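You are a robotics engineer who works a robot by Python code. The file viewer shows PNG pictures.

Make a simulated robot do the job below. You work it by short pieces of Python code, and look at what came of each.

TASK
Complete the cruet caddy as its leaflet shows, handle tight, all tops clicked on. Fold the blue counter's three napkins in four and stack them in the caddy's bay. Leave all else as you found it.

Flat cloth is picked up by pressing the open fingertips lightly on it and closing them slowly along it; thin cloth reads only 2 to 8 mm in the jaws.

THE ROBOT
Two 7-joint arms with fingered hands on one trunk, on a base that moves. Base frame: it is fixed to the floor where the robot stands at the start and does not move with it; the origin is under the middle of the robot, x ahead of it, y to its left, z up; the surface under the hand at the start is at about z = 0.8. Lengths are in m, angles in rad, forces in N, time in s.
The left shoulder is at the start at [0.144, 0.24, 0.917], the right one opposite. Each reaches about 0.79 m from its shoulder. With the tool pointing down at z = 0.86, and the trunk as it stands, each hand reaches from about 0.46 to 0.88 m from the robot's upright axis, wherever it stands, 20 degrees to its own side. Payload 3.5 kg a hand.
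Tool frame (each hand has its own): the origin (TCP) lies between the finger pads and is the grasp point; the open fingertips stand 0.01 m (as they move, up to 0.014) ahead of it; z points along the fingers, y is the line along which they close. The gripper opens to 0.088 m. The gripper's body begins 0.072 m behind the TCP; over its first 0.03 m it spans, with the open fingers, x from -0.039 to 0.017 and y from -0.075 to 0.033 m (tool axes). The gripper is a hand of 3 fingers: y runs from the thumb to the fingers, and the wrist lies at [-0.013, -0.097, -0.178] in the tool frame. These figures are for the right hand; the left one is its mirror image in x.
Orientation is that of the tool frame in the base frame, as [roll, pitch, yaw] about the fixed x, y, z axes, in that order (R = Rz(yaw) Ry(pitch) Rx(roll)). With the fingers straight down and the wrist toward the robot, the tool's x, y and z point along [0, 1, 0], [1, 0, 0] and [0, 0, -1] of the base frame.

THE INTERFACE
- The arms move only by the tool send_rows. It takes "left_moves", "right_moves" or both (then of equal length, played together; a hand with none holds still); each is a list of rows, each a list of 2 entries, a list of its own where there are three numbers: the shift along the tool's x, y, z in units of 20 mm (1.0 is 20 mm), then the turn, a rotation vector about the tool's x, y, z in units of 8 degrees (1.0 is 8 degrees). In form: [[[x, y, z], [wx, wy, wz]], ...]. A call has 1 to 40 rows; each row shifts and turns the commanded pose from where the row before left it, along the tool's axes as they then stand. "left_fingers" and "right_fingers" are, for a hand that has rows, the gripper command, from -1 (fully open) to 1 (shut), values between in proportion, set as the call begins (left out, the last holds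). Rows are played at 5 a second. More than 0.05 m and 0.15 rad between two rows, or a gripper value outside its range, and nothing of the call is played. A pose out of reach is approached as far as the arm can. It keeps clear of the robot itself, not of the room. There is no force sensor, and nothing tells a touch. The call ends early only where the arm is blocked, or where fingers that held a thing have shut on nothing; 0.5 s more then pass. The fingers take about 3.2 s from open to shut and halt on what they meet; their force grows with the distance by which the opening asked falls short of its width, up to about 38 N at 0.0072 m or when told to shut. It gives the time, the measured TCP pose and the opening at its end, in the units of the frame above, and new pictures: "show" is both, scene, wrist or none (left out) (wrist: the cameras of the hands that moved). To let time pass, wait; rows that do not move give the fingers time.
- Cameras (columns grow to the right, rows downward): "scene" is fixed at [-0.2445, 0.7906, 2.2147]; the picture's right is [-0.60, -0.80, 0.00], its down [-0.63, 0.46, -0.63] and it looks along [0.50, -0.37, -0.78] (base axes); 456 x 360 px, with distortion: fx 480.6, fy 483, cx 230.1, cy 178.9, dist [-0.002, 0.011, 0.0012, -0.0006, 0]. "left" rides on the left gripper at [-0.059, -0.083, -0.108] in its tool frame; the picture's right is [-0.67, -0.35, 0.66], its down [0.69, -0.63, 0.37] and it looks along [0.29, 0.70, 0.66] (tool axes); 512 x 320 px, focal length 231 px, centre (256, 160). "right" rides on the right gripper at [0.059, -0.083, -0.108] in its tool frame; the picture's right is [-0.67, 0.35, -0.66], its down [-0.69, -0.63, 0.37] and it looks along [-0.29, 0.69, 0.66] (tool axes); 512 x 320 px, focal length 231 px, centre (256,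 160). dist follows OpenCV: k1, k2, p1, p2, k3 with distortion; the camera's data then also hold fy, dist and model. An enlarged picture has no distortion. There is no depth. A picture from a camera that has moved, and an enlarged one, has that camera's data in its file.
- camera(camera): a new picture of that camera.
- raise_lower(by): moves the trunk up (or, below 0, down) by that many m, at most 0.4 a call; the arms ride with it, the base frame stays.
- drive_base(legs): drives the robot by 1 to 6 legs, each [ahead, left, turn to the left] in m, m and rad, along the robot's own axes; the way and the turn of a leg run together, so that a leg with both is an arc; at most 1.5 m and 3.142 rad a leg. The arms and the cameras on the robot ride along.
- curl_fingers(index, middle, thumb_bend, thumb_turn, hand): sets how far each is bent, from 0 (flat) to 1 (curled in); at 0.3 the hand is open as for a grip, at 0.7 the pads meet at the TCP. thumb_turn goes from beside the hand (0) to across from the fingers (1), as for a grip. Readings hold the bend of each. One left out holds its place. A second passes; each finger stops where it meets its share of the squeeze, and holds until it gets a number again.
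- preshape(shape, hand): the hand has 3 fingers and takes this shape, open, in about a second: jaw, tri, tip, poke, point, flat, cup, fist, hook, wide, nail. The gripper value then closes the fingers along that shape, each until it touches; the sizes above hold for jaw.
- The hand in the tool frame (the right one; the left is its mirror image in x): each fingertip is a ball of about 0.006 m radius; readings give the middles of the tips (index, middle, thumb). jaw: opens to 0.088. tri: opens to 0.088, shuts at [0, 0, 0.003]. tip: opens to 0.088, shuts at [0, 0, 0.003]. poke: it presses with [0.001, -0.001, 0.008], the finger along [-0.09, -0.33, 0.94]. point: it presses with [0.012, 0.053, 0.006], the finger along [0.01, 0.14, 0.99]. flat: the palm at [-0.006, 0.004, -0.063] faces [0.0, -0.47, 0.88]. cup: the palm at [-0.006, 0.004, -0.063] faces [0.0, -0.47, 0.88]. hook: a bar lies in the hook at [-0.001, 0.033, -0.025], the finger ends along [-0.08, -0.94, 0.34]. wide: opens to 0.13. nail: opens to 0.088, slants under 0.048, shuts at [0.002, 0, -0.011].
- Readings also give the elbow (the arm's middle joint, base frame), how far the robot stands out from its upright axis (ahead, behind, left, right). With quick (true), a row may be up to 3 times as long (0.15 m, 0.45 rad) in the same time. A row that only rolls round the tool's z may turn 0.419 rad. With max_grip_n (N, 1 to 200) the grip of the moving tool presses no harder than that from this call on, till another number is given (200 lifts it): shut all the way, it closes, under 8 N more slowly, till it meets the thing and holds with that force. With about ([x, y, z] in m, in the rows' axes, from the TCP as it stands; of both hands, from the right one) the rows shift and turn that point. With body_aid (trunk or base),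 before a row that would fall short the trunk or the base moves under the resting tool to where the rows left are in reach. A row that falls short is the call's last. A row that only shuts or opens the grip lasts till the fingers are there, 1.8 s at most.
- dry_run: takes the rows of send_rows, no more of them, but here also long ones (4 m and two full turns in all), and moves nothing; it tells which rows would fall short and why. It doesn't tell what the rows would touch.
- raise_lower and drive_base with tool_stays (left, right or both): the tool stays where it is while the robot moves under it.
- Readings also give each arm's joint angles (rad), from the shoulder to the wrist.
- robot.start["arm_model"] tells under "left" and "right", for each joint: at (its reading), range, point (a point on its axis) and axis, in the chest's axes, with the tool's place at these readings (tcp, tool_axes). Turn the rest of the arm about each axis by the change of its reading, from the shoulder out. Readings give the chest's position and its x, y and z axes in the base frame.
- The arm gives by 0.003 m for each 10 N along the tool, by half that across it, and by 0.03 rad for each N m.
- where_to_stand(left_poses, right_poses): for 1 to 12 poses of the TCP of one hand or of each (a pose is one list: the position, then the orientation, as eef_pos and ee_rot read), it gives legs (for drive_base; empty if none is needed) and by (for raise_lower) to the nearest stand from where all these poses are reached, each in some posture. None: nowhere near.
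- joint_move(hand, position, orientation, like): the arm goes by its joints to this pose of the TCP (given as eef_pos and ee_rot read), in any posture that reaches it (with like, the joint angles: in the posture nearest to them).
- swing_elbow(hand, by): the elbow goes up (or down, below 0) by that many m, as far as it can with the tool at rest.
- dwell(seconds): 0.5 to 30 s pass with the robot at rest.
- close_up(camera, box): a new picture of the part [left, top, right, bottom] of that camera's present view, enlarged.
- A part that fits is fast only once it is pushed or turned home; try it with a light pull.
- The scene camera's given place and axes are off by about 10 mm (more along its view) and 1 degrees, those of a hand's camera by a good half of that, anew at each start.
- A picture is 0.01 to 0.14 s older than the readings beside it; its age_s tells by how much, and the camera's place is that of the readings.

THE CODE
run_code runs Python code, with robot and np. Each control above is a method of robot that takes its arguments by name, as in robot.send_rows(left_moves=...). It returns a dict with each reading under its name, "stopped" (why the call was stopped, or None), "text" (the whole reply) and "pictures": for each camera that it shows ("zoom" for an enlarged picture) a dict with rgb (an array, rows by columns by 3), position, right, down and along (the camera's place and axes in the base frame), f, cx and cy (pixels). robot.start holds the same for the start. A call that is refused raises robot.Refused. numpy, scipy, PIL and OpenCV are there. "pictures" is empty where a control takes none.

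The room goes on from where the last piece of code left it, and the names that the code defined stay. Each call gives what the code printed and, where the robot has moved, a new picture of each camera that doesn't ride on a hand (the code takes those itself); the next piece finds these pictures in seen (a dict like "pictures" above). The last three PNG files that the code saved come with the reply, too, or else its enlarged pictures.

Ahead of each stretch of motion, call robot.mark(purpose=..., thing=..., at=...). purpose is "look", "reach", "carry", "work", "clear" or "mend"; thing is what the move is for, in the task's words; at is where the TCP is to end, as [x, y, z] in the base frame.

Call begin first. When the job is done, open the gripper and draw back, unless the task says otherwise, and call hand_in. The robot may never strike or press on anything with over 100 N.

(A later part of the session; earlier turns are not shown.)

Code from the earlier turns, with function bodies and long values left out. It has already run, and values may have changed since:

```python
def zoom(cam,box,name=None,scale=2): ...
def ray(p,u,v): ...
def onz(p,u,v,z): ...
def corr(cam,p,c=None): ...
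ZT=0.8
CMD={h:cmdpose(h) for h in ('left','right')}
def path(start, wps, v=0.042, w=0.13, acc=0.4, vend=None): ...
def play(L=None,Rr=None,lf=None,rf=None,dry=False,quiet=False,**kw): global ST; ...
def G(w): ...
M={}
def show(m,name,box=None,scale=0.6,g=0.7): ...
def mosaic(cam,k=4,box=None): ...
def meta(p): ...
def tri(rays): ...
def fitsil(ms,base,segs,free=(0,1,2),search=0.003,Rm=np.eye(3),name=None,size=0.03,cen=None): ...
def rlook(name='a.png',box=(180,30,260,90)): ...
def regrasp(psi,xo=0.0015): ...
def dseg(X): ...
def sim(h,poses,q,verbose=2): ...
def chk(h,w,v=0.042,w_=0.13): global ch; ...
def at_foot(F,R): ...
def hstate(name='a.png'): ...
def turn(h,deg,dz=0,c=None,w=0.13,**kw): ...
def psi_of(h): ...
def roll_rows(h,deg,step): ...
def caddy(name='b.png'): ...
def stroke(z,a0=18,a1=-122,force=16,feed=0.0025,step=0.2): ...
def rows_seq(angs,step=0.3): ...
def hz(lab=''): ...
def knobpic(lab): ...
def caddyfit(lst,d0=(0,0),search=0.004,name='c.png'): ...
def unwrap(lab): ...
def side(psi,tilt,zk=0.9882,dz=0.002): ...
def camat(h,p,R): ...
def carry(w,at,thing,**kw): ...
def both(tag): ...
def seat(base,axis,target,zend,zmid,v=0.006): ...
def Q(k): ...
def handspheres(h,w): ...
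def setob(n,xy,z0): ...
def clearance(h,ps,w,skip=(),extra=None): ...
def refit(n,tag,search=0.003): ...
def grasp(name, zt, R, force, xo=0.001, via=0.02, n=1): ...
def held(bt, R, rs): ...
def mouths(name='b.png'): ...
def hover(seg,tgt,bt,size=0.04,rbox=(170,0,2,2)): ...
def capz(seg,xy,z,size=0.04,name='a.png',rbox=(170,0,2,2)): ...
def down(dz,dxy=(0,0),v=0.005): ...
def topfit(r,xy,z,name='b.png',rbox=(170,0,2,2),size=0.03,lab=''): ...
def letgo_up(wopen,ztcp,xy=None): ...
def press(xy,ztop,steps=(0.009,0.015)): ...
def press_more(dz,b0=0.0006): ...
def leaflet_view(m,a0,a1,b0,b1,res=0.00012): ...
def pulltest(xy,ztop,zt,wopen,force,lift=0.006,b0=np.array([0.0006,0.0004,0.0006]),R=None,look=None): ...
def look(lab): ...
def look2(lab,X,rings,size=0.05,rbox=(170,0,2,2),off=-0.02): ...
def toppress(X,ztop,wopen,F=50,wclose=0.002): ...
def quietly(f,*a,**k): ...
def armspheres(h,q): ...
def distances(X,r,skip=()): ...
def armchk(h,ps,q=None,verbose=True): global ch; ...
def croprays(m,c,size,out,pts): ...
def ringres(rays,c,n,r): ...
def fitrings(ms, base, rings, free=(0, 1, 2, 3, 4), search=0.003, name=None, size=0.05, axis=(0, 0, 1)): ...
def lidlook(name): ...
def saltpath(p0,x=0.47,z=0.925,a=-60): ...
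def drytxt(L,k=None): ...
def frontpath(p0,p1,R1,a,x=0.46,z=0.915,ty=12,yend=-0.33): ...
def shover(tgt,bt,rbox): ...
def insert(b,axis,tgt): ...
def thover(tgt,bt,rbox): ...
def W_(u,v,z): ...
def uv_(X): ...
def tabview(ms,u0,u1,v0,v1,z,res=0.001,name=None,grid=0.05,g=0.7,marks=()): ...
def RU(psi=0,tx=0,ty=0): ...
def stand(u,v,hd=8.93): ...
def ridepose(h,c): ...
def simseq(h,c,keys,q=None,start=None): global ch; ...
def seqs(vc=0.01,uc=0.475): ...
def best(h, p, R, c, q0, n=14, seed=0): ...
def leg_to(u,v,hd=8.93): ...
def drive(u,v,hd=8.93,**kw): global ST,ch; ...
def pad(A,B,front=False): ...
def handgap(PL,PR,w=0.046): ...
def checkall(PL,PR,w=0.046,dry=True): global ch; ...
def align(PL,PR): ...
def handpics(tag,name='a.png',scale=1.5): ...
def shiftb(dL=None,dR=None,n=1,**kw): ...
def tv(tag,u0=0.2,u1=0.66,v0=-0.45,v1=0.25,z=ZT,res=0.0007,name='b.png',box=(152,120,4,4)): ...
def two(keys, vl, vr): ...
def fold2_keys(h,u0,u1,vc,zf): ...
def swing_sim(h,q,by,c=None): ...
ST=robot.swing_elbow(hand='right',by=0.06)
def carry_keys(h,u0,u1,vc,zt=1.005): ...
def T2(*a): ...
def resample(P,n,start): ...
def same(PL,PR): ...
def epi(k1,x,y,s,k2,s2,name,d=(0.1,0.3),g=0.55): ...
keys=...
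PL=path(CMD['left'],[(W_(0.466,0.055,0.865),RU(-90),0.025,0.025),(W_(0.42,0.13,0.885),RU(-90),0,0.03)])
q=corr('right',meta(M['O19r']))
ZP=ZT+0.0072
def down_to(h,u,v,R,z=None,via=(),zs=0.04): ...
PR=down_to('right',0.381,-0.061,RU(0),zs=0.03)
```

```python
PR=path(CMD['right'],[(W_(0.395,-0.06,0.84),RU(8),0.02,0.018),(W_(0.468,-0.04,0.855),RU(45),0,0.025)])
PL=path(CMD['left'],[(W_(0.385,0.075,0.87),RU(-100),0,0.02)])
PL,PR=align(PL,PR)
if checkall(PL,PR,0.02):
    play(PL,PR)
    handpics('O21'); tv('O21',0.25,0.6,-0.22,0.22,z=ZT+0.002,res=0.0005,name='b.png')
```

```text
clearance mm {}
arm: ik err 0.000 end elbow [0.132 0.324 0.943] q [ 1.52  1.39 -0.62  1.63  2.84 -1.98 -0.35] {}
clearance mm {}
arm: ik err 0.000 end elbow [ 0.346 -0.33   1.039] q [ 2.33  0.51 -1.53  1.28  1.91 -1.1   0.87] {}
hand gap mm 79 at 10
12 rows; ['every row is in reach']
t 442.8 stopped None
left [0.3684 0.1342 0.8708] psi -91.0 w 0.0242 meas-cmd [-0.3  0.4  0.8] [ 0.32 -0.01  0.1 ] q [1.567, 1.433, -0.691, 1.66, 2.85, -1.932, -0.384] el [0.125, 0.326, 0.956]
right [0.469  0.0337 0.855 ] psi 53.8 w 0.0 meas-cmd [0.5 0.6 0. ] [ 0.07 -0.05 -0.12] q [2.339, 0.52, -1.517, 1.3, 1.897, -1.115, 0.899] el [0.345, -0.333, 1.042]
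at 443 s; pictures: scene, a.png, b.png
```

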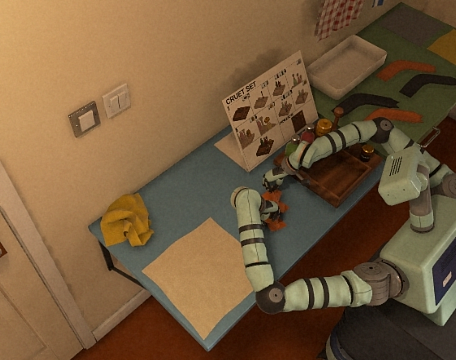

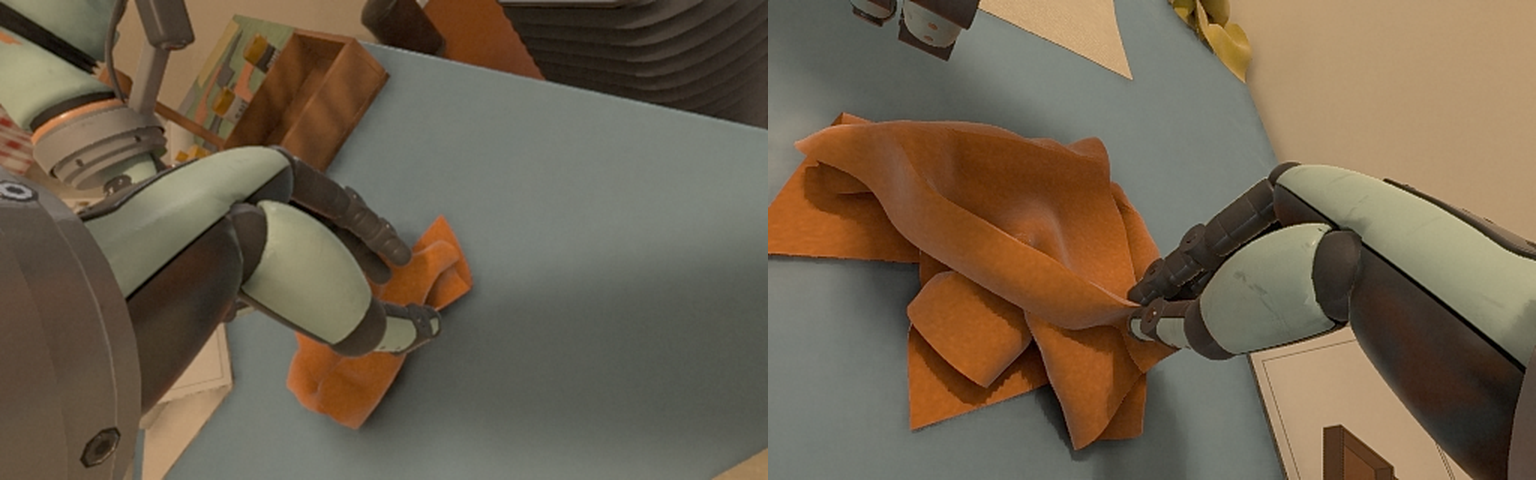

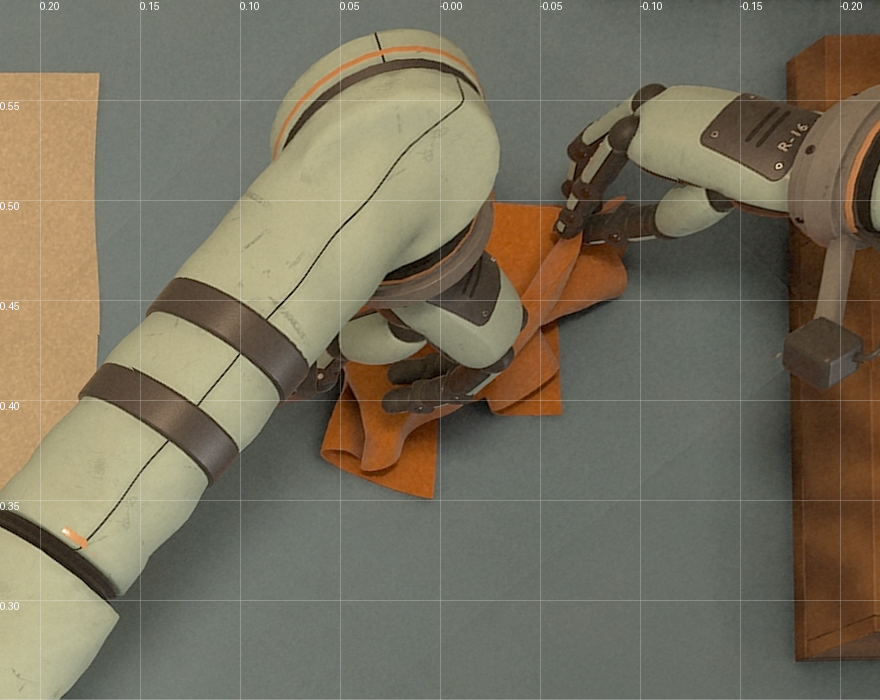

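```python
qs=corr('scene',meta(M['O21'])); 
def sray(u,v,z,k): 
    q=corr('scene',meta(M[k])); o=q['position']; d=W_(u,v,z)-o; return o,d/np.linalg.norm(d)
X,e=tri([sray(0.366,0.036,ZT+0.002,'O21'),ray(corr('right',meta(M['O21r'])),29/1.5,146/1.5)]); print(uv_(X),e)
M['O22l']=mosaic('left',4,(192,120,2,2)); show(M['O22l'],'a.png',scale=1,g=0.6)
M['O22r']=mosaic('right',4,(0,40,2,2)); show(M['O22r'],'b.png',scale=1,g=0.6)
```

```text
[0.3625 0.0405 0.8119] [0.0007, 0.0007]
at 443 s; pictures: a.png, b.png
```

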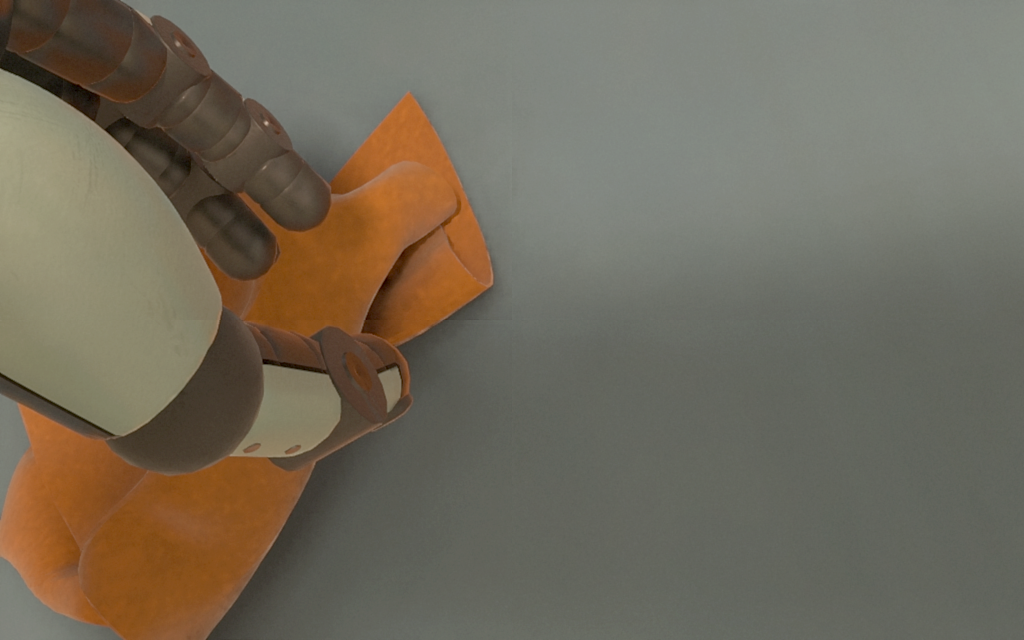

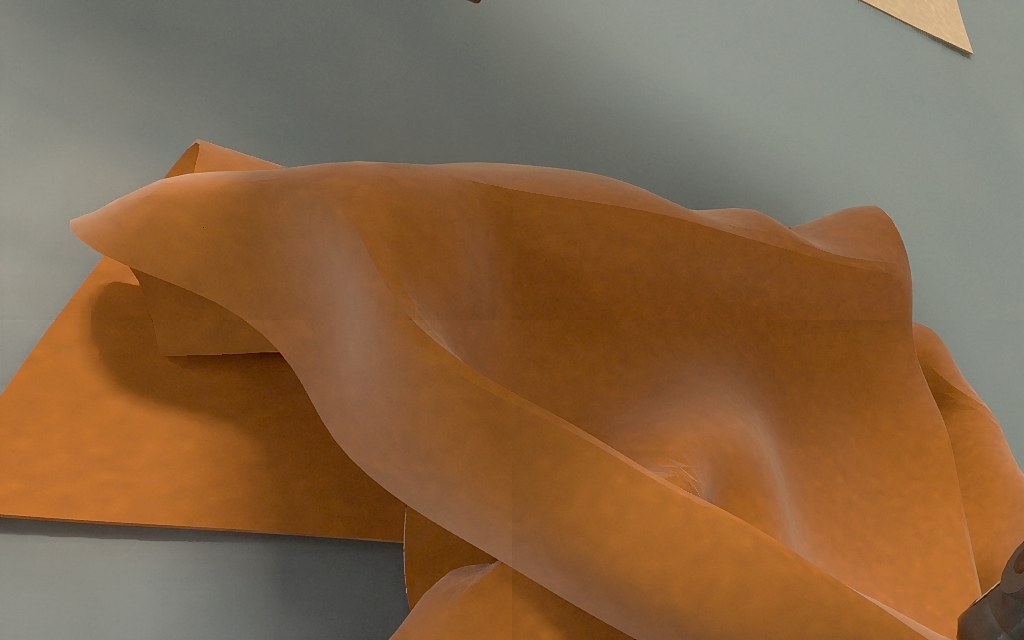

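```python
PR=path(CMD['right'],[(W_(0.512,-0.028,0.858),RU(48),0,0.016)])
PL=path(CMD['left'],[(W_(0.371,0.035,0.85),RU(-103),0,0.016)])
if checkall(PL,PR,0.02):
    play(PL,PR,lf=G(0.02))
    M['O23l']=mosaic('left',4,(192,120,2,2)); show(M['O23l'],'a.png',scale=1,g=0.6)
    tabview([M['O23l']],0.32,0.42,-0.03,0.09,ZT+0.002,0.00015,'b.png',grid=0.01)
```

```text
clearance mm {}
arm: ik err 0.000 end elbow [0.141 0.319 0.939] q [ 1.54  1.36 -0.69  1.75  2.76 -1.84 -0.38] {}
clearance mm {}
arm: ik err 0.000 end elbow [ 0.342 -0.294  1.013] q [ 2.28  0.37 -1.44  0.93  2.01 -1.16  0.58] {}
hand gap mm 54 at 3
4 rows; ['every row is in reach']
t 444.0 stopped None
left [0.3603 0.092  0.851 ] psi -93.9 w 0.0207 meas-cmd [-0.8 -0.2  1. ] [0.33 0.09 0.17] q [1.543, 1.372, -0.689, 1.773, 2.765, -1.838, -0.36] el [0.138, 0.32, 0.943]
right [0.5111 0.0525 0.8574] psi 56.9 w 0.0 meas-cmd [ 1.   0.7 -0.6] [ 0.02  0.19 -0.02] q [2.279, 0.384, -1.426, 0.958, 1.997, -1.171, 0.6] el [0.341, -0.297, 1.016]
at 444 s; pictures: scene, a.png, b.png
```

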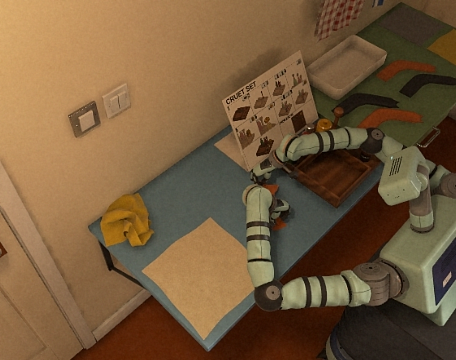

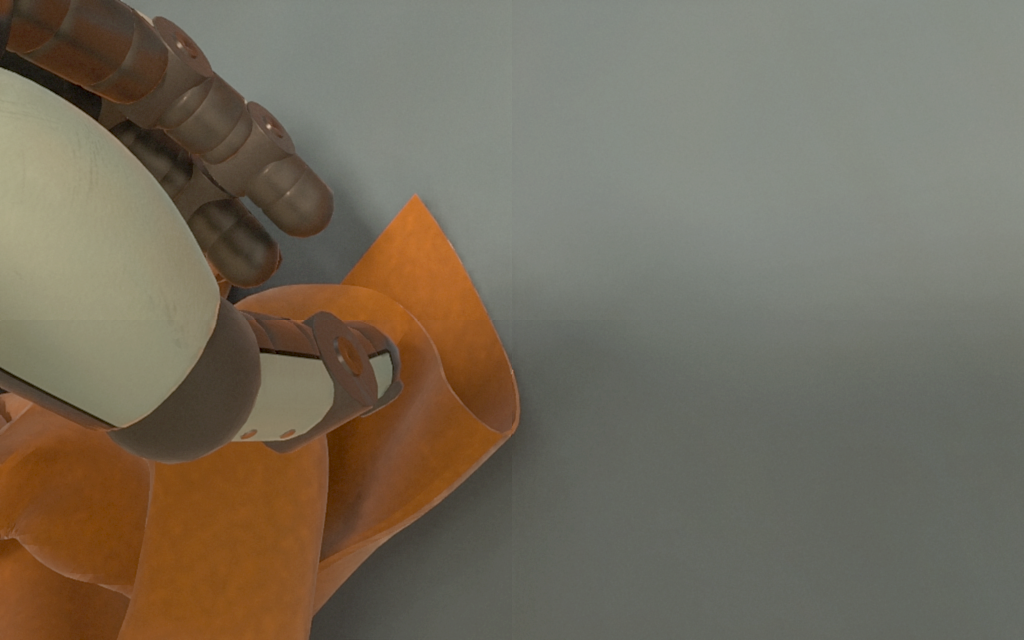

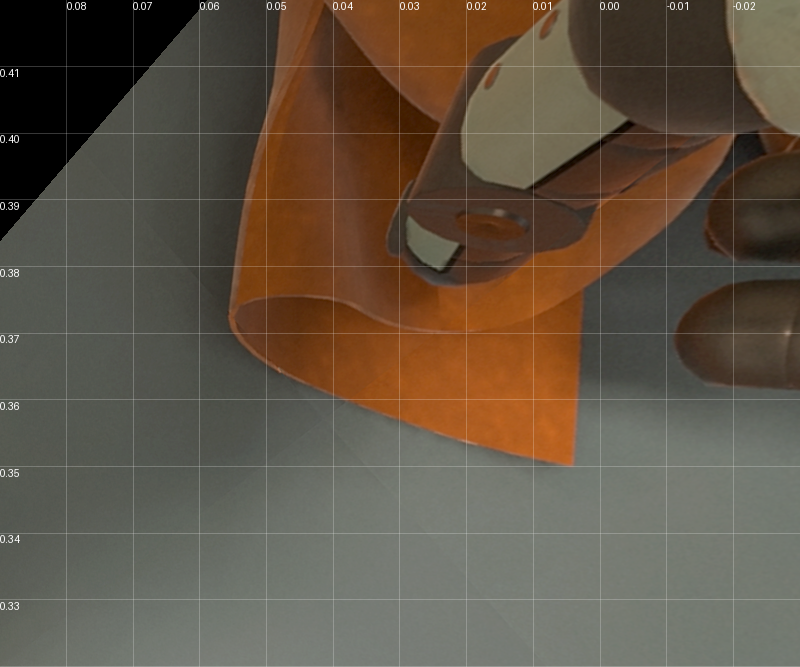

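```python
M['O23r']=mosaic('right',4,(0,0,2,3)); show(M['O23r'],'a.png',scale=0.9,g=0.6)
z=zoom('scene',(255,190,305,235)); z=dict(z); z['cam']='scene'; M['O23']=z; show(z,'c.png',scale=2)
epi('O23l',436,352,1,'O23r',0.9,'b.png',d=(0.15,0.21))
```

```text
at 444 s; pictures: a.png, c.png, b.png
```

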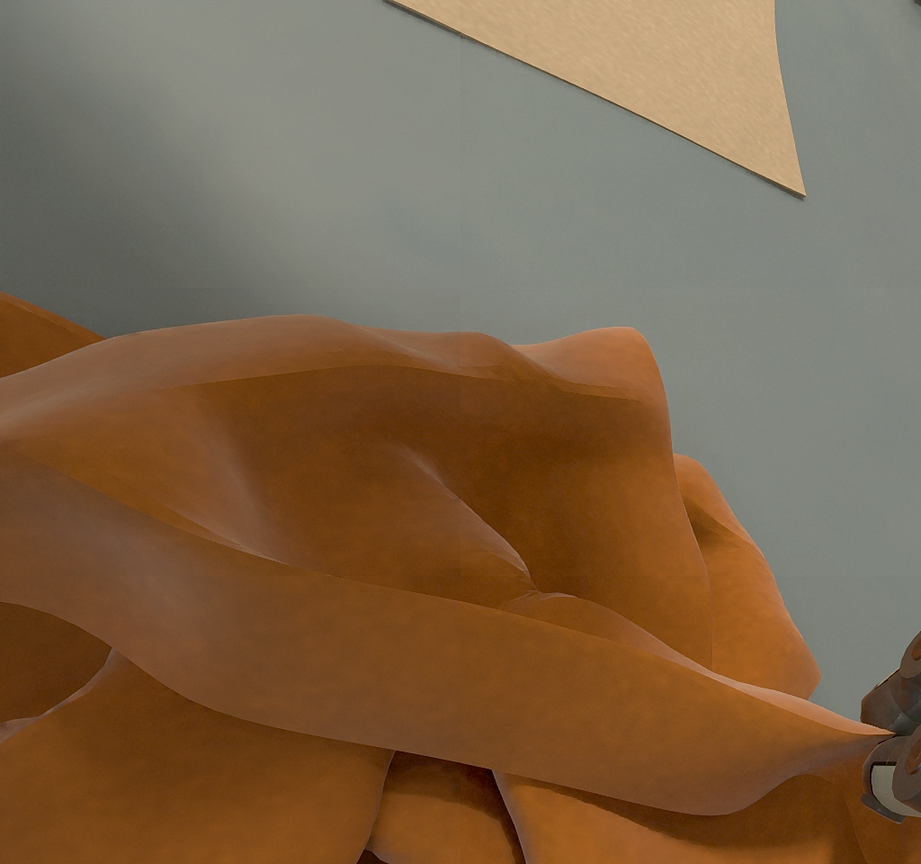

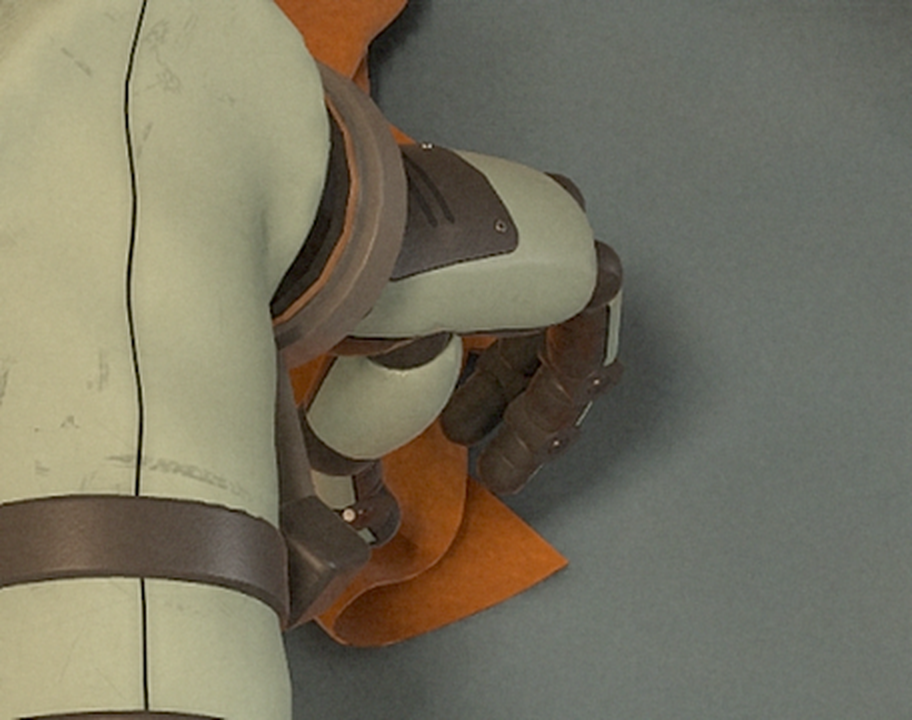

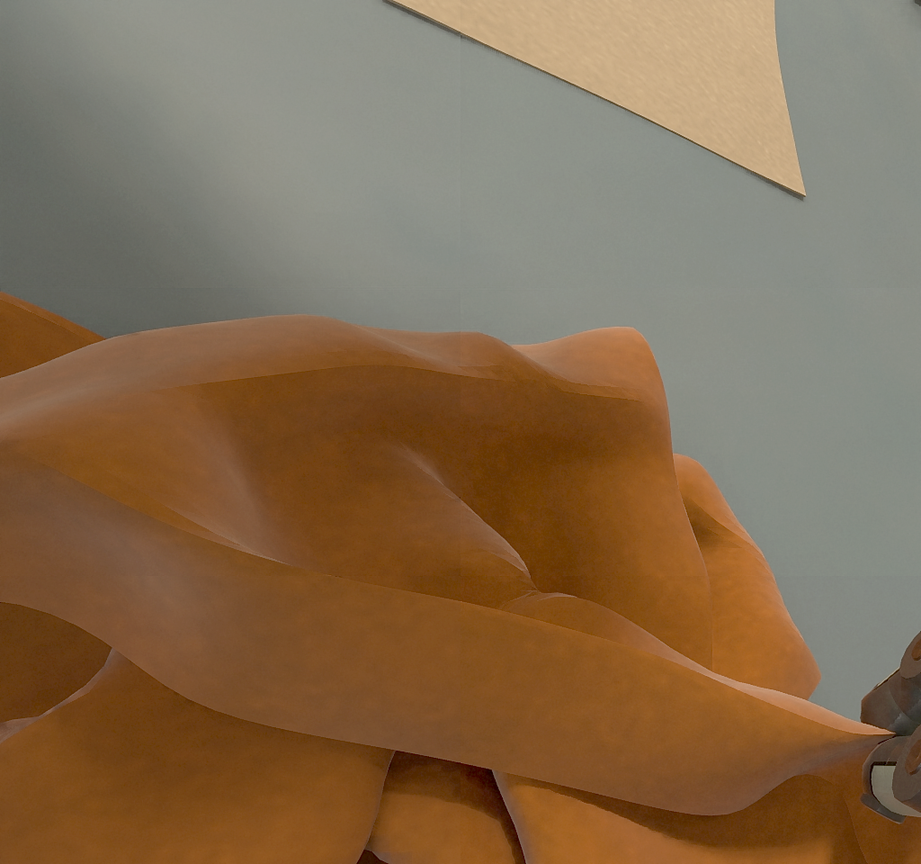

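```python
PL=path(CMD['left'],[(W_(0.355,0.024,0.826),RU(-101),0.01,0.016),(W_(0.3595,0.0225,ZP+0.004),RU(-101),0,0.01),(W_(0.3598,0.0225,ZP),RU(-101),0,0.005)])
if checkall(PL,[CMD['right']],0.016):
    play(PL,None,lf=G(0.016))
    M['O24l']=mosaic('left',4,(192,120,2,2)); show(M['O24l'],'a.png',scale=0.8,g=0.6)
    play([CMD['left']],None,lf=1,max_grip_n=15); print(ST['left_fingertips'])
    M['O25l']=mosaic('left',4,(192,120,2,2)); show(M['O25l'],'b.png',scale=0.8,g=0.6)
```

```text
clearance mm {}
arm: ik err 0.000 end elbow [0.132 0.324 0.92 ] q [ 1.41  1.36 -0.67  1.86  2.62 -1.69 -0.4 ] {}
clearance mm {}
arm: ik err 0.000 end elbow [ 0.343 -0.294  1.012] q [ 2.27  0.37 -1.42  0.94  2.   -1.17  0.58] {}
hand gap mm 58 at 0
5 rows; ['every row is in reach']
t 445.4 stopped None
left [0.3511 0.0774 0.8106] psi -92.1 w 0.0163 meas-cmd [-0.8 -0.7  1.8] [-0.1  -0.11 -0.05] q [1.415, 1.367, -0.661, 1.876, 2.625, -1.686, -0.394] el [0.129, 0.325, 0.923]
t 447.3 stopped None
left [0.3516 0.0775 0.8101] psi -92.1 w 0.0 meas-cmd [-0.3 -0.6  1.3] [-0.1  -0.11 -0.05] q [1.417, 1.367, -0.661, 1.876, 2.625, -1.686, -0.393] el [0.129, 0.325, 0.923]
[[-0.0064, -0.0009, 0.0027], [0.01, -0.0026, 0.0032], [0.0013, 0.0033, 0.0009]]
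at 448 s; pictures: scene, a.png, b.png
```

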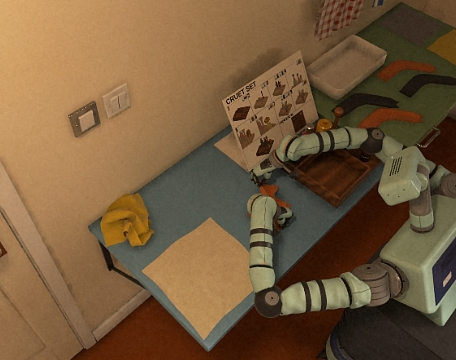

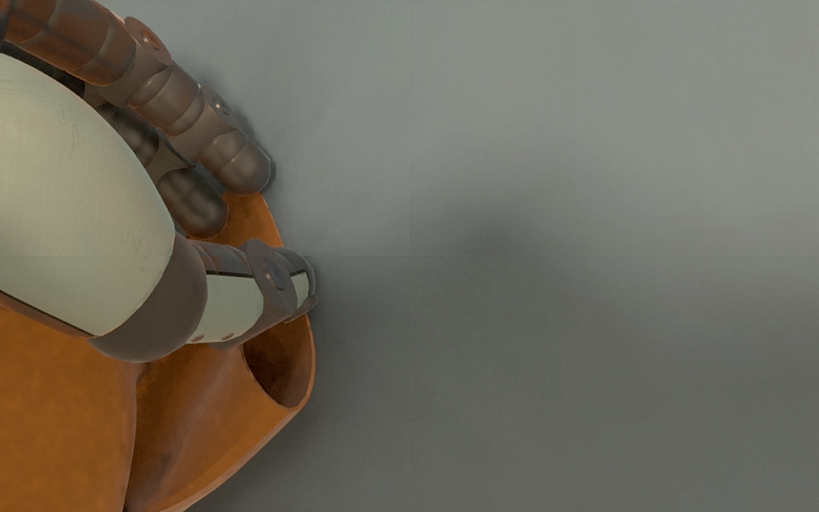

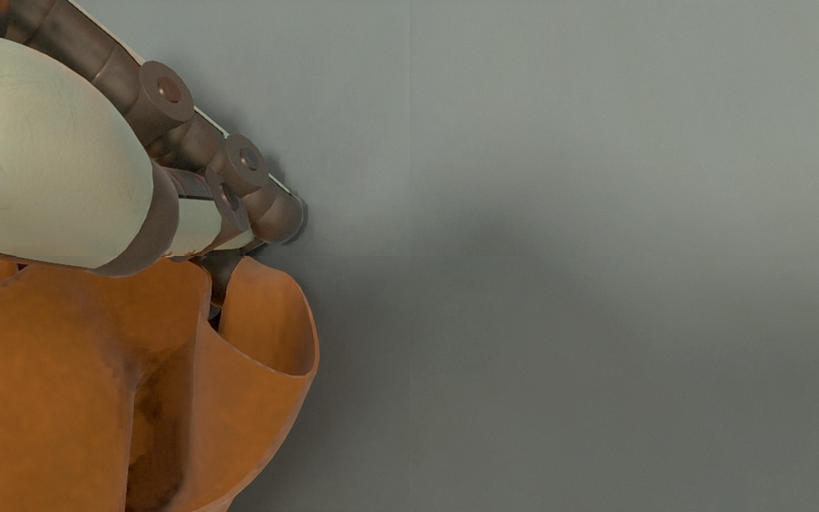

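```python
robot.mark(purpose='work',thing='orange napkin, spread by two corners',at=[float(a) for a in W_(0.34,0.135,1.11)])
PL=path(CMD['left'],[(W_(0.355,0.03,0.835),RU(-98),0.015,0.014),(W_(0.345,0.07,0.87),RU(-70),0,0.025)])
PR=path(CMD['right'],[(W_(0.48,-0.05,0.89),RU(35),0,0.02)])
PL,PR=same(PL,PR)
if checkall(PL,PR,0.0):
    play(PL,PR); print(ST['left_fingertips'])
    handpics('O26'); M['O26']=mosaic('scene',6,(190,130,2,2)); show(M['O26'],'b.png',scale=1)
```

```text
clearance mm {}
arm: ik err 0.000 end elbow [0.047 0.347 0.986] q [ 1.36  1.72 -0.57  2.02  2.56 -1.4  -0.1 ] {}
clearance mm {}
arm: ik err 0.000 end elbow [ 0.337 -0.326  1.06 ] q [ 2.41  0.51 -1.54  1.22  1.95 -1.22  1.05] {}
hand gap mm 68 at 2
10 rows; ['every row is in reach']
t 450.4 stopped None
left [0.3294 0.1226 0.8705] psi -61.2 w 0.0 meas-cmd [-0.6 -0.1  0.5] [-0.11  0.4  -0.11] q [1.372, 1.728, -0.555, 2.026, 2.58, -1.419, -0.084] el [0.045, 0.347, 0.986]
right [0.482  0.0258 0.8897] psi 43.9 w 0.0 meas-cmd [ 0.1  0.7 -0.3] [-0.23  0.07 -0.03] q [2.45, 0.518, -1.578, 1.244, 1.974, -1.199, 1.054] el [0.333, -0.328, 1.068]
[[-0.0077, 0.0013, 0.0021], [0.0088, -0.0068, -0.0014], [0.0009, 0.0052, -0.0005]]
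at 451 s; pictures: scene, a.png, b.png
```

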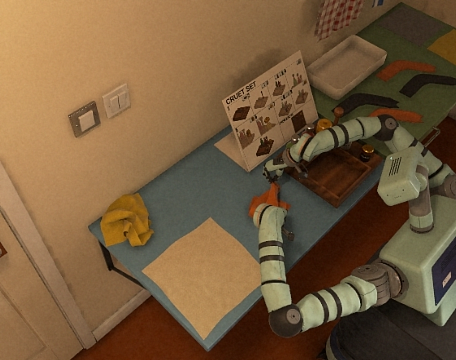

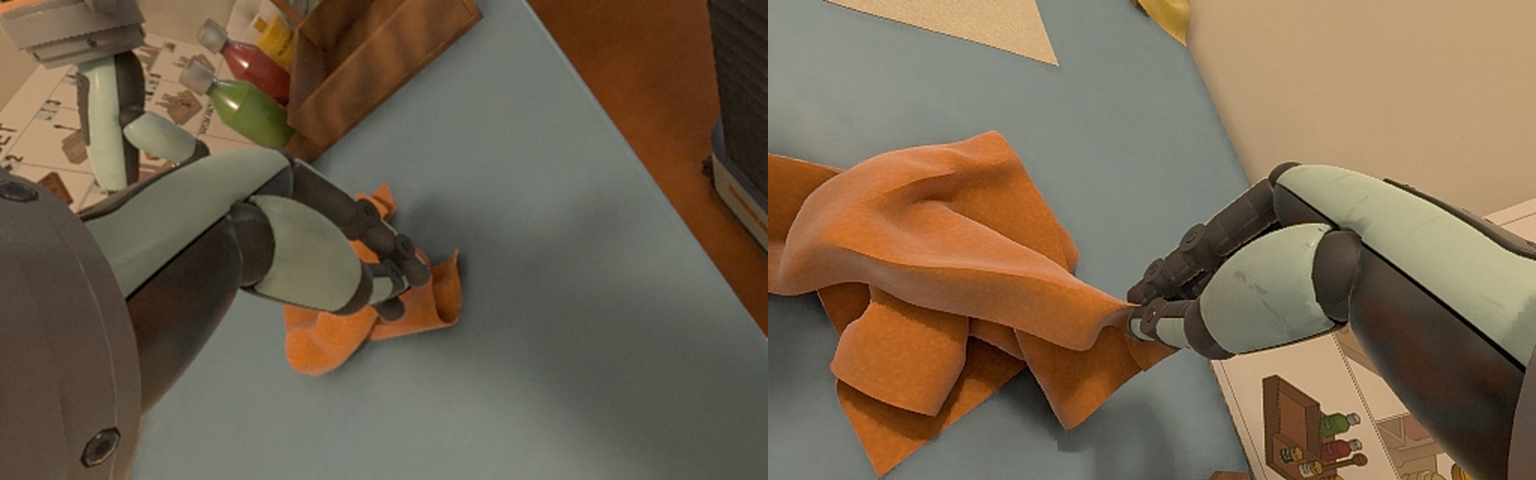

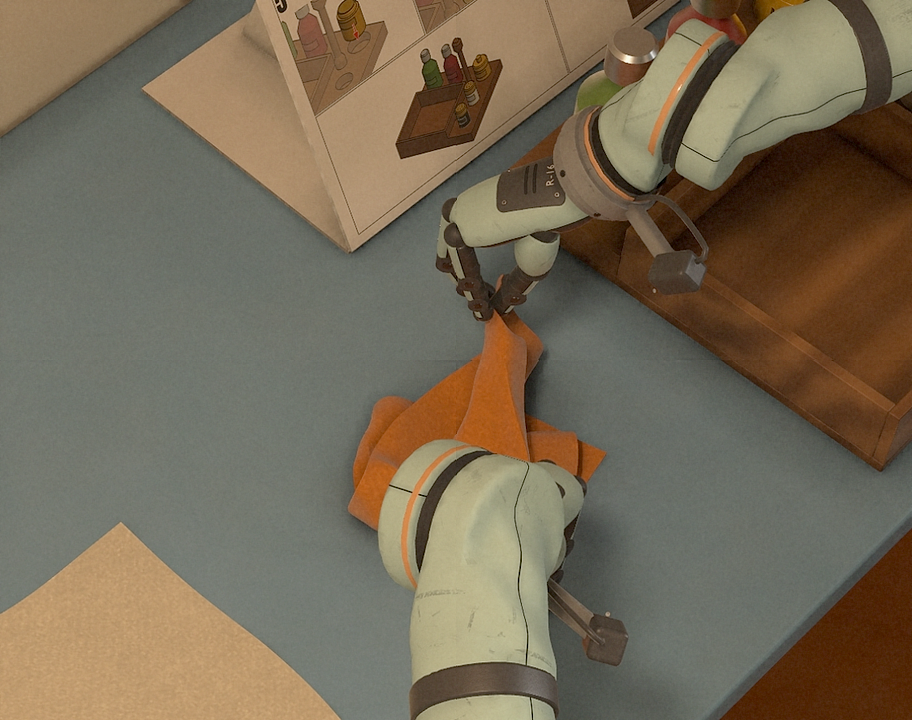

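```python
M['O27l']=mosaic('left',4,(160,100,2,2)); show(M['O27l'],'a.png',scale=1.1,g=0.6)
M['O27r']=mosaic('right',4,(0,60,3,3)); show(M['O27r'],'b.png',scale=0.7,g=0.6)
tabview([M['O27l']],0.32,0.46,-0.07,0.09,ZT+0.002,0.0002,'c.png',grid=0.01)
```

```text
at 452 s; pictures: a.png, b.png, c.png
```

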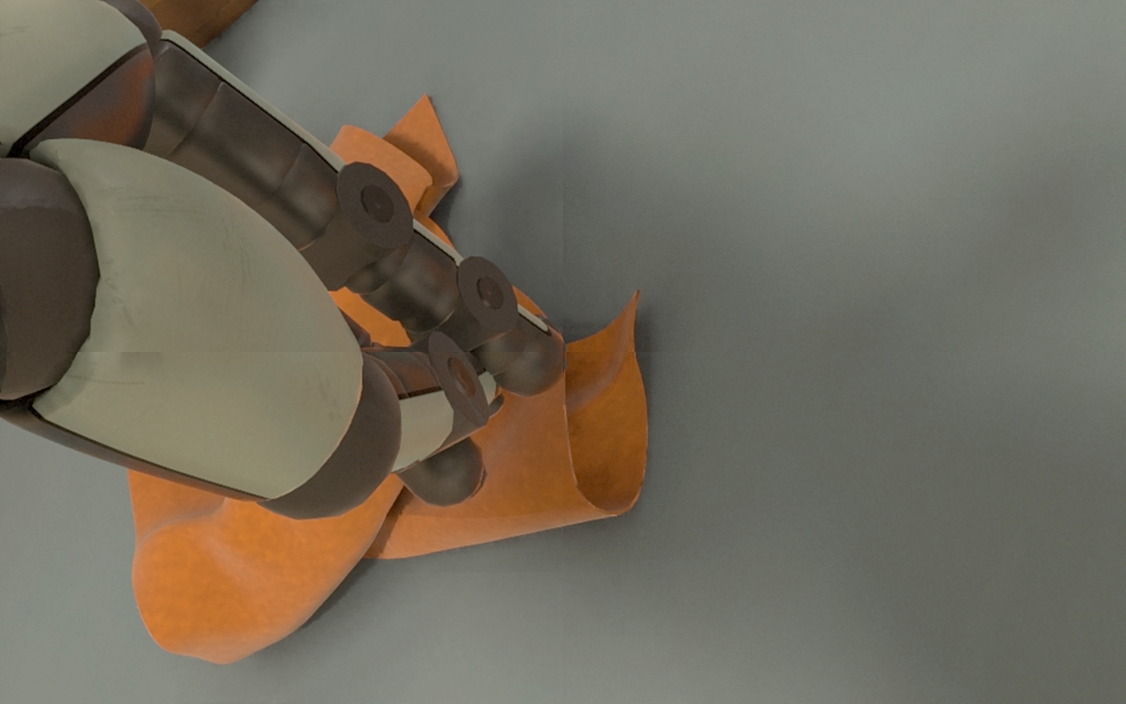

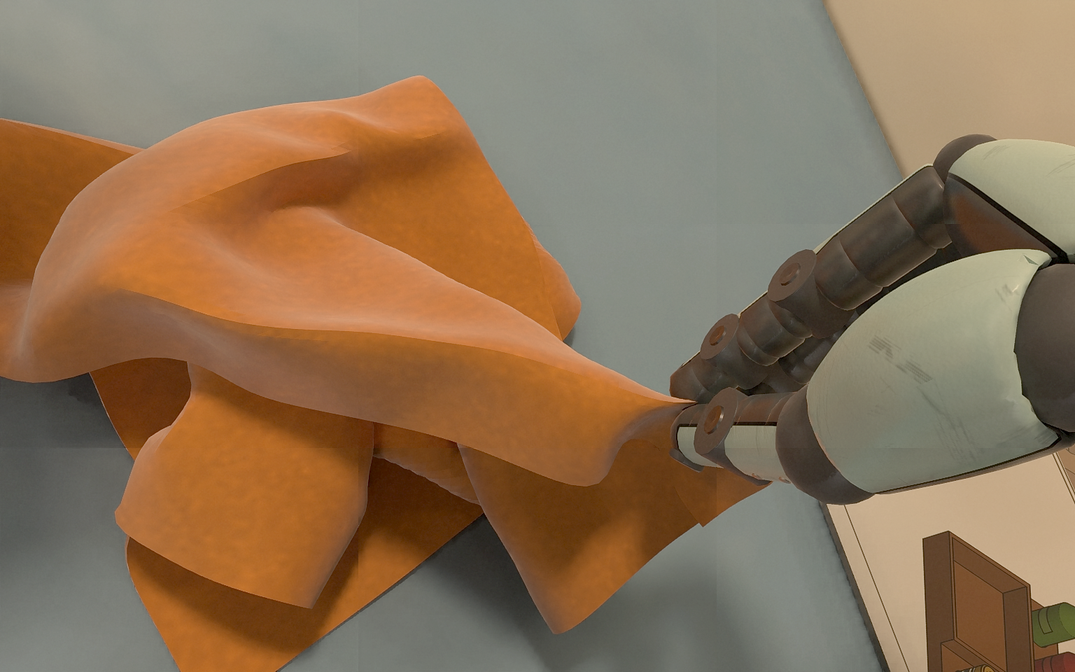

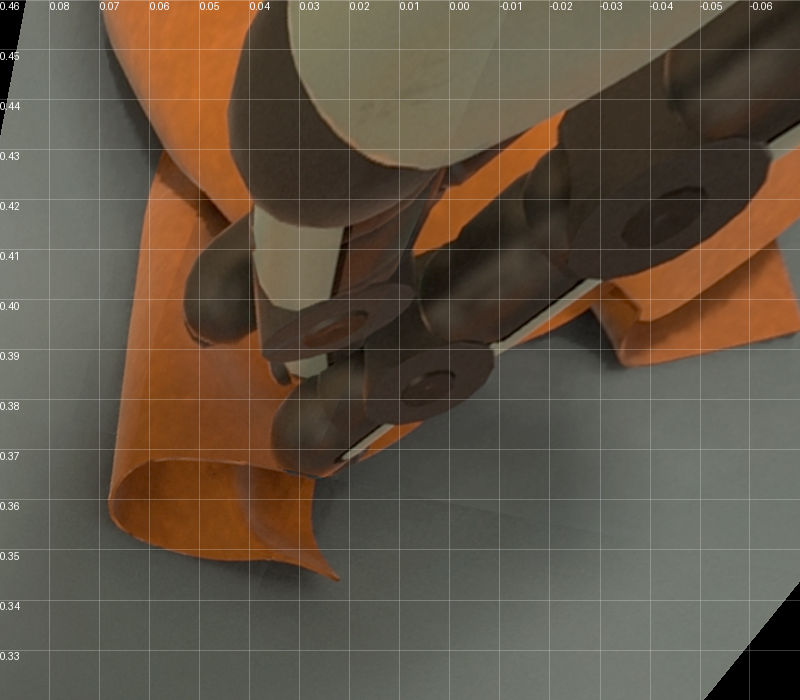

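```python
robot.mark(purpose='mend',thing='orange napkin, free its second corner',at=[float(a) for a in W_(0.45,-0.15,0.975)])
PR=path(CMD['right'],[(W_(0.465,-0.10,0.95),RU(22),0.03,0.022),(W_(0.45,-0.15,0.975),RU(15),0,0.018)])
PL=path(CMD['left'],[(W_(0.35,0.11,0.875),RU(-45),0,0.02)])
if checkall(PL,PR,0.026):
    play(PL,PR,lf=G(0.028))
    handpics('O28'); tv('O28',0.25,0.6,-0.22,0.22,z=ZT+0.002,res=0.0005,name='b.png')
```

```text
clearance mm {}
arm: ik err 0.000 end elbow [-0.006  0.34   1.026] q [ 1.29  1.96 -0.58  2.1   2.4  -1.16  0.15] {}
clearance mm {}
arm: ik err 0.000 end elbow [ 0.302 -0.404  1.137] q [ 2.68  0.79 -1.68  1.51  2.12 -1.42  1.45] {}
hand gap mm 97 at 0
9 rows; ['every row is in reach']
t 454.5 stopped None
left [0.3282 0.1631 0.8754] psi -36.1 w 0.029 meas-cmd [-0.5  0.1  0.4] [-0.21 -0.1  -0.01] q [1.283, 1.981, -0.565, 2.107, 2.421, -1.143, 0.136] el [-0.012, 0.338, 1.031]
right [ 0.4681 -0.0779  0.9749] psi 24.1 w 0.0 meas-cmd [ 0.3  0.4 -0.1] [-0.03  0.34  0.15] q [2.679, 0.801, -1.662, 1.517, 2.124, -1.443, 1.463] el [0.301, -0.407, 1.137]
at 454 s; pictures: scene, a.png, b.png
```

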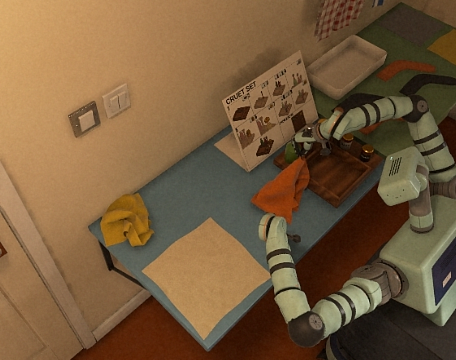

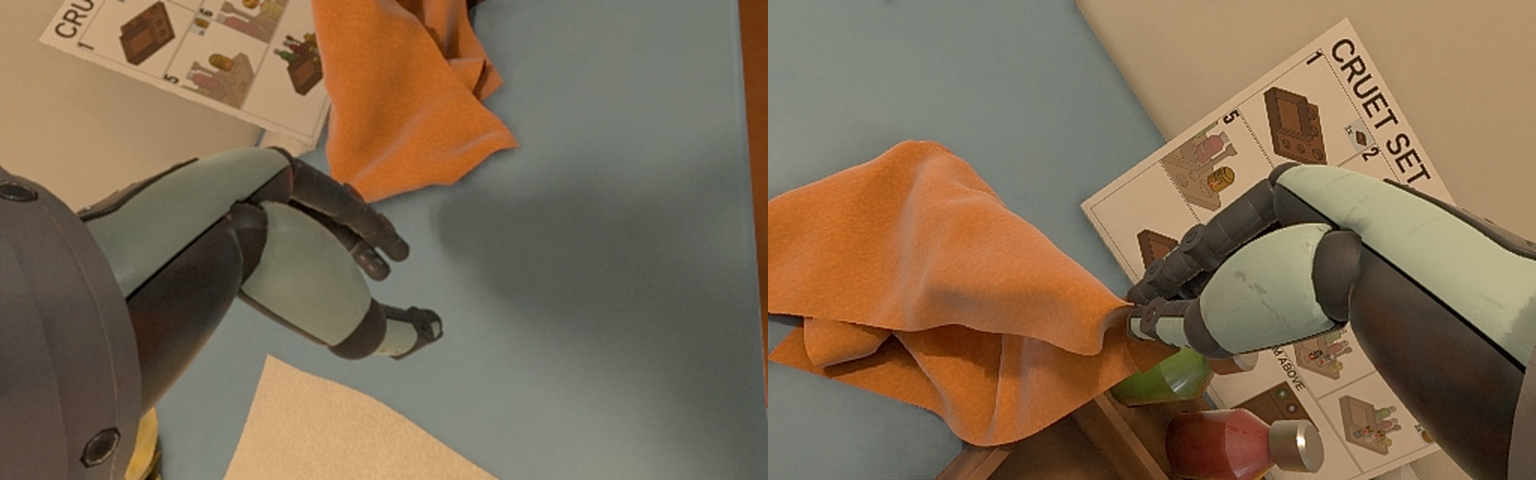

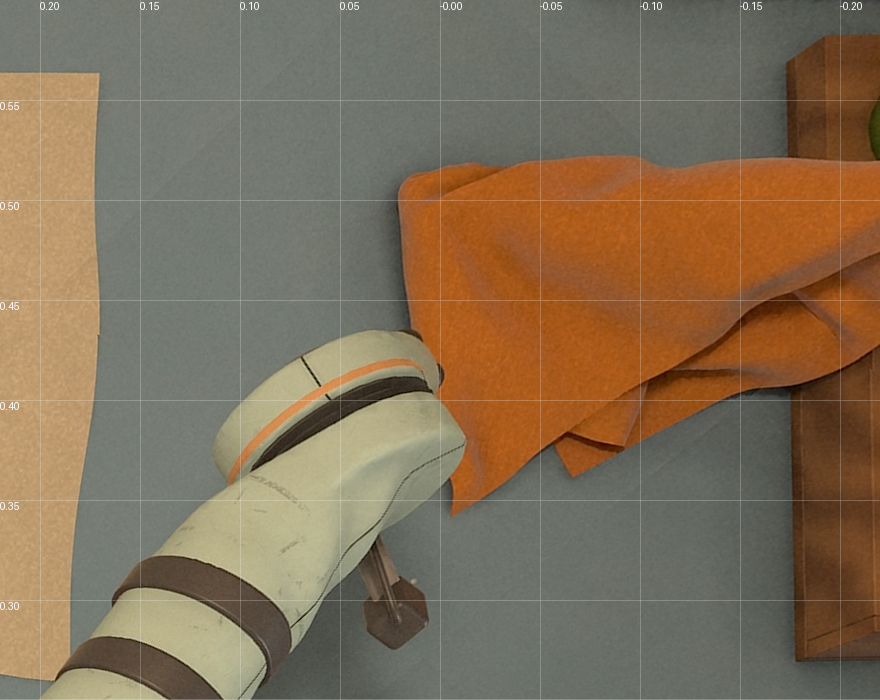

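```python
X,e=tri([sray(0.343,-0.006,ZT+0.002,'O28'),ray(corr('left',meta(M['O28l'])),520/1.5,148/1.5)]); print(uv_(X),e)
robot.mark(purpose='reach',thing='orange napkin, second corner',at=[float(a) for a in W_(0.372,-0.016,ZP)])
PL=down_to('left',0.371,-0.015,RU(-20),zs=0.045)
PR=path(CMD['right'],[(W_(0.45,-0.148,0.955),RU(30),0,0.01)])
if checkall(PL,PR,0.028) and handgap(PL,PR,0.028)>0.008:
    play(PL,PR)
    M['O29l']=mosaic('left',4,(160,100,2,2)); show(M['O29l'],'a.png',scale=0.8,g=0.6)
```

```text
[ 0.3466 -0.0128  0.7921] [0.0, 0.0]
clearance mm {}
arm: ik err 0.000 end elbow [0.138 0.321 0.938] q [ 1.54  1.38 -0.78  2.32  1.69 -1.62  1.47] {}
clearance mm {}
arm: ik err 0.000 end elbow [ 0.322 -0.422  1.108] q [ 2.55  0.85 -1.56  1.55  2.07 -1.32  1.17] {}
hand gap mm 101 at 5
9 rows; ['every row is in reach']
hand gap mm 101 at 5
t 456.5 stopped None
left [0.3686 0.0425 0.811 ] psi -11.0 w 0.0293 meas-cmd [-0.2 -0.3  2.2] [ 0.21 -0.13  0.08] q [1.562, 1.389, -0.791, 2.332, 1.7, -1.625, 1.487] el [0.136, 0.321, 0.944]
right [ 0.468  -0.0766  0.9552] psi 38.9 w 0.0 meas-cmd [ 0.5 -0.2  0.2] [-0.08 -0.18 -0.01] q [2.564, 0.853, -1.578, 1.564, 2.07, -1.316, 1.173] el [0.318, -0.425, 1.113]
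at 457 s; pictures: scene, a.png
```

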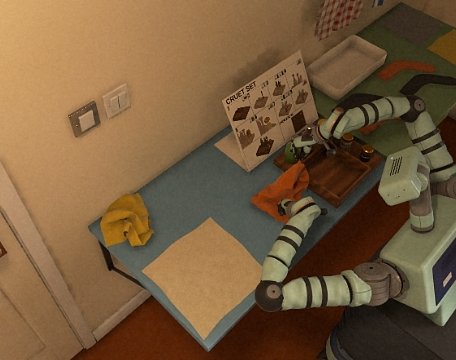

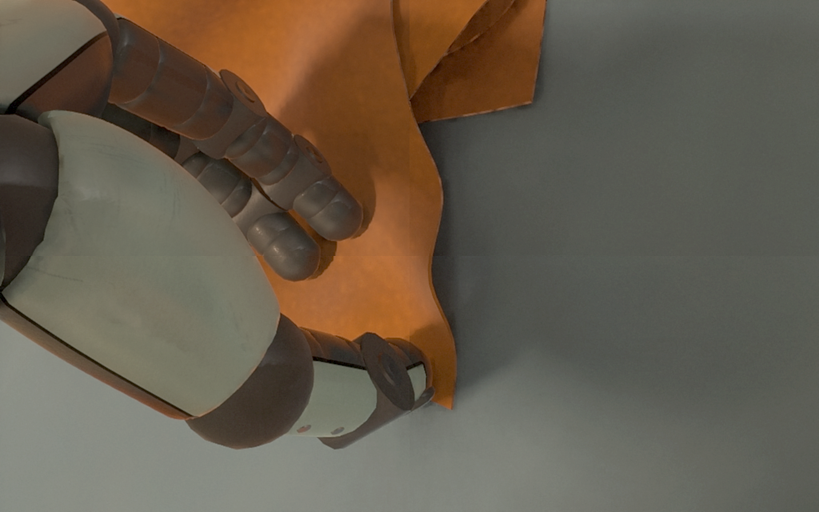

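```python
play([CMD['left']],None,lf=1,max_grip_n=10); print(ST['left_fingertips'])
M['O30l']=mosaic('left',4,(160,100,2,2)); show(M['O30l'],'a.png',scale=0.8,g=0.6)
for u,t in ((0.34,0),(0.34,-20),(0.34,15),(0.37,0),(0.37,-20)):
    PL=path(CMD['left'],[(W_(0.37,-0.005,0.85),RU(-18),0.03,0.018),(W_(0.365,0.08,0.99),RU(-5,t/2),0.06,0.03),(W_(u,0.125,1.10),RU(0,t),0,0.028)])
    PR=path(CMD['right'],[(W_(0.40,-0.135,1.01),RU(10,t/2),0.06,0.03),(W_(u,-0.12,1.10),RU(0,t),0,0.028)])
    PL,PR=same(PL,PR); print(u,t,max(np.linalg.norm(a[0]-b[0]) for a,b in zip(PL,PR)).round(3)); checkall(PL,PR,0.0)
```

```text
t 459.2 stopped None
left [0.3686 0.0423 0.811 ] psi -11.0 w 0.0 meas-cmd [-0.2 -0.5  2.2] [0.24 0.05 0.08] q [1.564, 1.388, -0.792, 2.328, 1.705, -1.628, 1.485] el [0.137, 0.321, 0.944]
[[-0.0008, 0.0028, 0.0028], [0.0096, -0.0014, 0.0028], [0.0016, -0.0031, 0.0027]]
0.34 0 0.245
clearance mm {}
arm: ik err 0.000 end elbow [0.081 0.312 1.067] q [ 2.35  1.59 -0.86  1.75  2.65 -2.47  1.7 ] {}
clearance mm {}
arm: ik err 0.000 end elbow [ 0.238 -0.367  1.194] q [ 2.94  0.66 -1.53  1.36  2.52 -2.01  1.97] {}
hand gap mm 73 at 9
14 rows; ['every row is in reach']
0.34 -20 0.245
clearance mm {}
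arm: ik err 0.000 end elbow [0.034 0.333 1.04 ] q [ 2.04  1.77 -0.53  2.03  2.22 -2.01  1.48] {}
clearance mm {}
arm: ik err 0.000 end elbow [ 0.24  -0.385  1.195] q [ 2.94  0.72 -1.46  1.66  2.16 -1.98  2.19] {}
hand gap mm 75 at 9
14 rows; ['every row is in reach']
0.34 15 0.245
clearance mm {}
arm: ik err 0.000 end elbow [0.066 0.286 1.121] q [ 2.94  1.52 -1.69  1.53  2.84 -2.39  1.52] {}
clearance mm {}
arm: ik err 0.000 end elbow [ 0.243 -0.342  1.185] q [ 2.91  0.58 -1.56  1.09  2.82 -2.18  1.9 ] {}
hand gap mm 71 at 9
14 rows; ['every row is in reach']
0.37 0 0.245
clearance mm {}
arm: ik err 0.000 end elbow [0.101 0.305 1.066] q [ 2.32  1.53 -0.85  1.66  2.55 -2.44  1.62] {}
clearance mm {}
arm: ik err 0.000 end elbow [ 0.238 -0.358  1.193] q [ 2.95  0.63 -1.61  1.26  2.5  -1.92  1.83] {}
hand gap mm 73 at 9
14 rows; ['every row is in reach']
0.37 -20 0.245
clearance mm {}
arm: ik err 0.000 end elbow [0.058 0.33  1.038] q [ 2.03  1.69 -0.56  1.96  2.14 -2.    1.44] {}
clearance mm {}
arm: ik err 0.000 end elbow [ 0.241 -0.382  1.194] q [ 2.94  0.71 -1.54  1.59  2.1  -1.86  2.07] {}
hand gap mm 75 at 10
14 rows; ['every row is in reach']
at 459 s; pictures: scene, a.png
```

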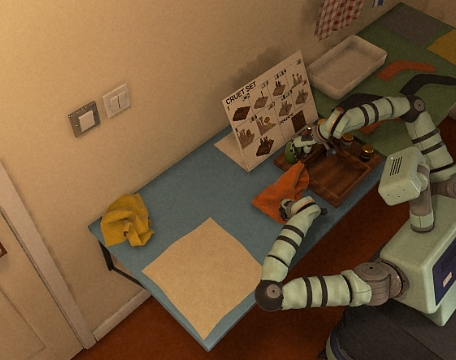

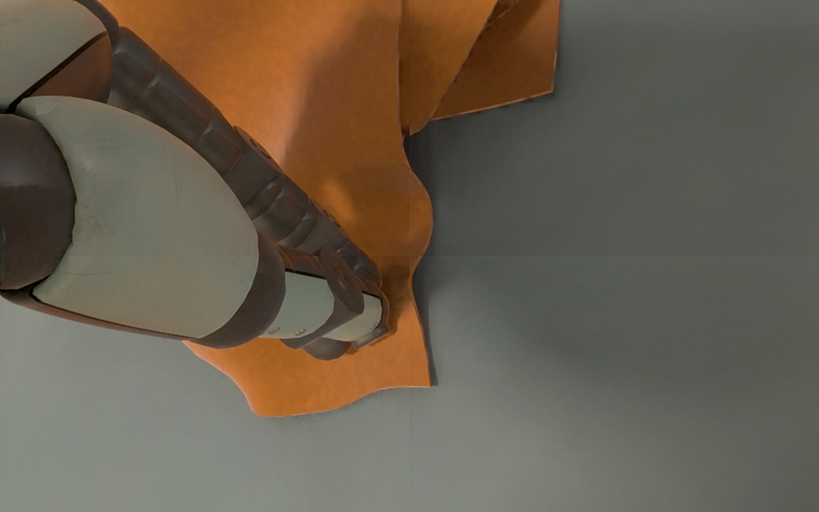

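```python
PL=path(CMD['left'],[(W_(0.371,-0.012,0.838),RU(-20),0,0.014)])
play(PL,None); print(ST['left_fingertips'])
M['O31l']=mosaic('left',4,(160,100,2,2)); show(M['O31l'],'a.png',scale=0.8,g=0.6)
```

```text
t 460.4 stopped None
left [0.3676 0.046  0.8381] psi -11.1 w 0.0 meas-cmd [-0.8  0.3  0.1] [ 0.24  0.05 -0.03] q [1.634, 1.414, -0.773, 2.309, 1.808, -1.662, 1.473] el [0.134, 0.321, 0.959]
[[-0.0044, 0.0036, 0.0038], [0.009, 0.0014, 0.003], [0.0001, -0.0039, 0.0027]]
at 461 s; pictures: scene, a.png
```

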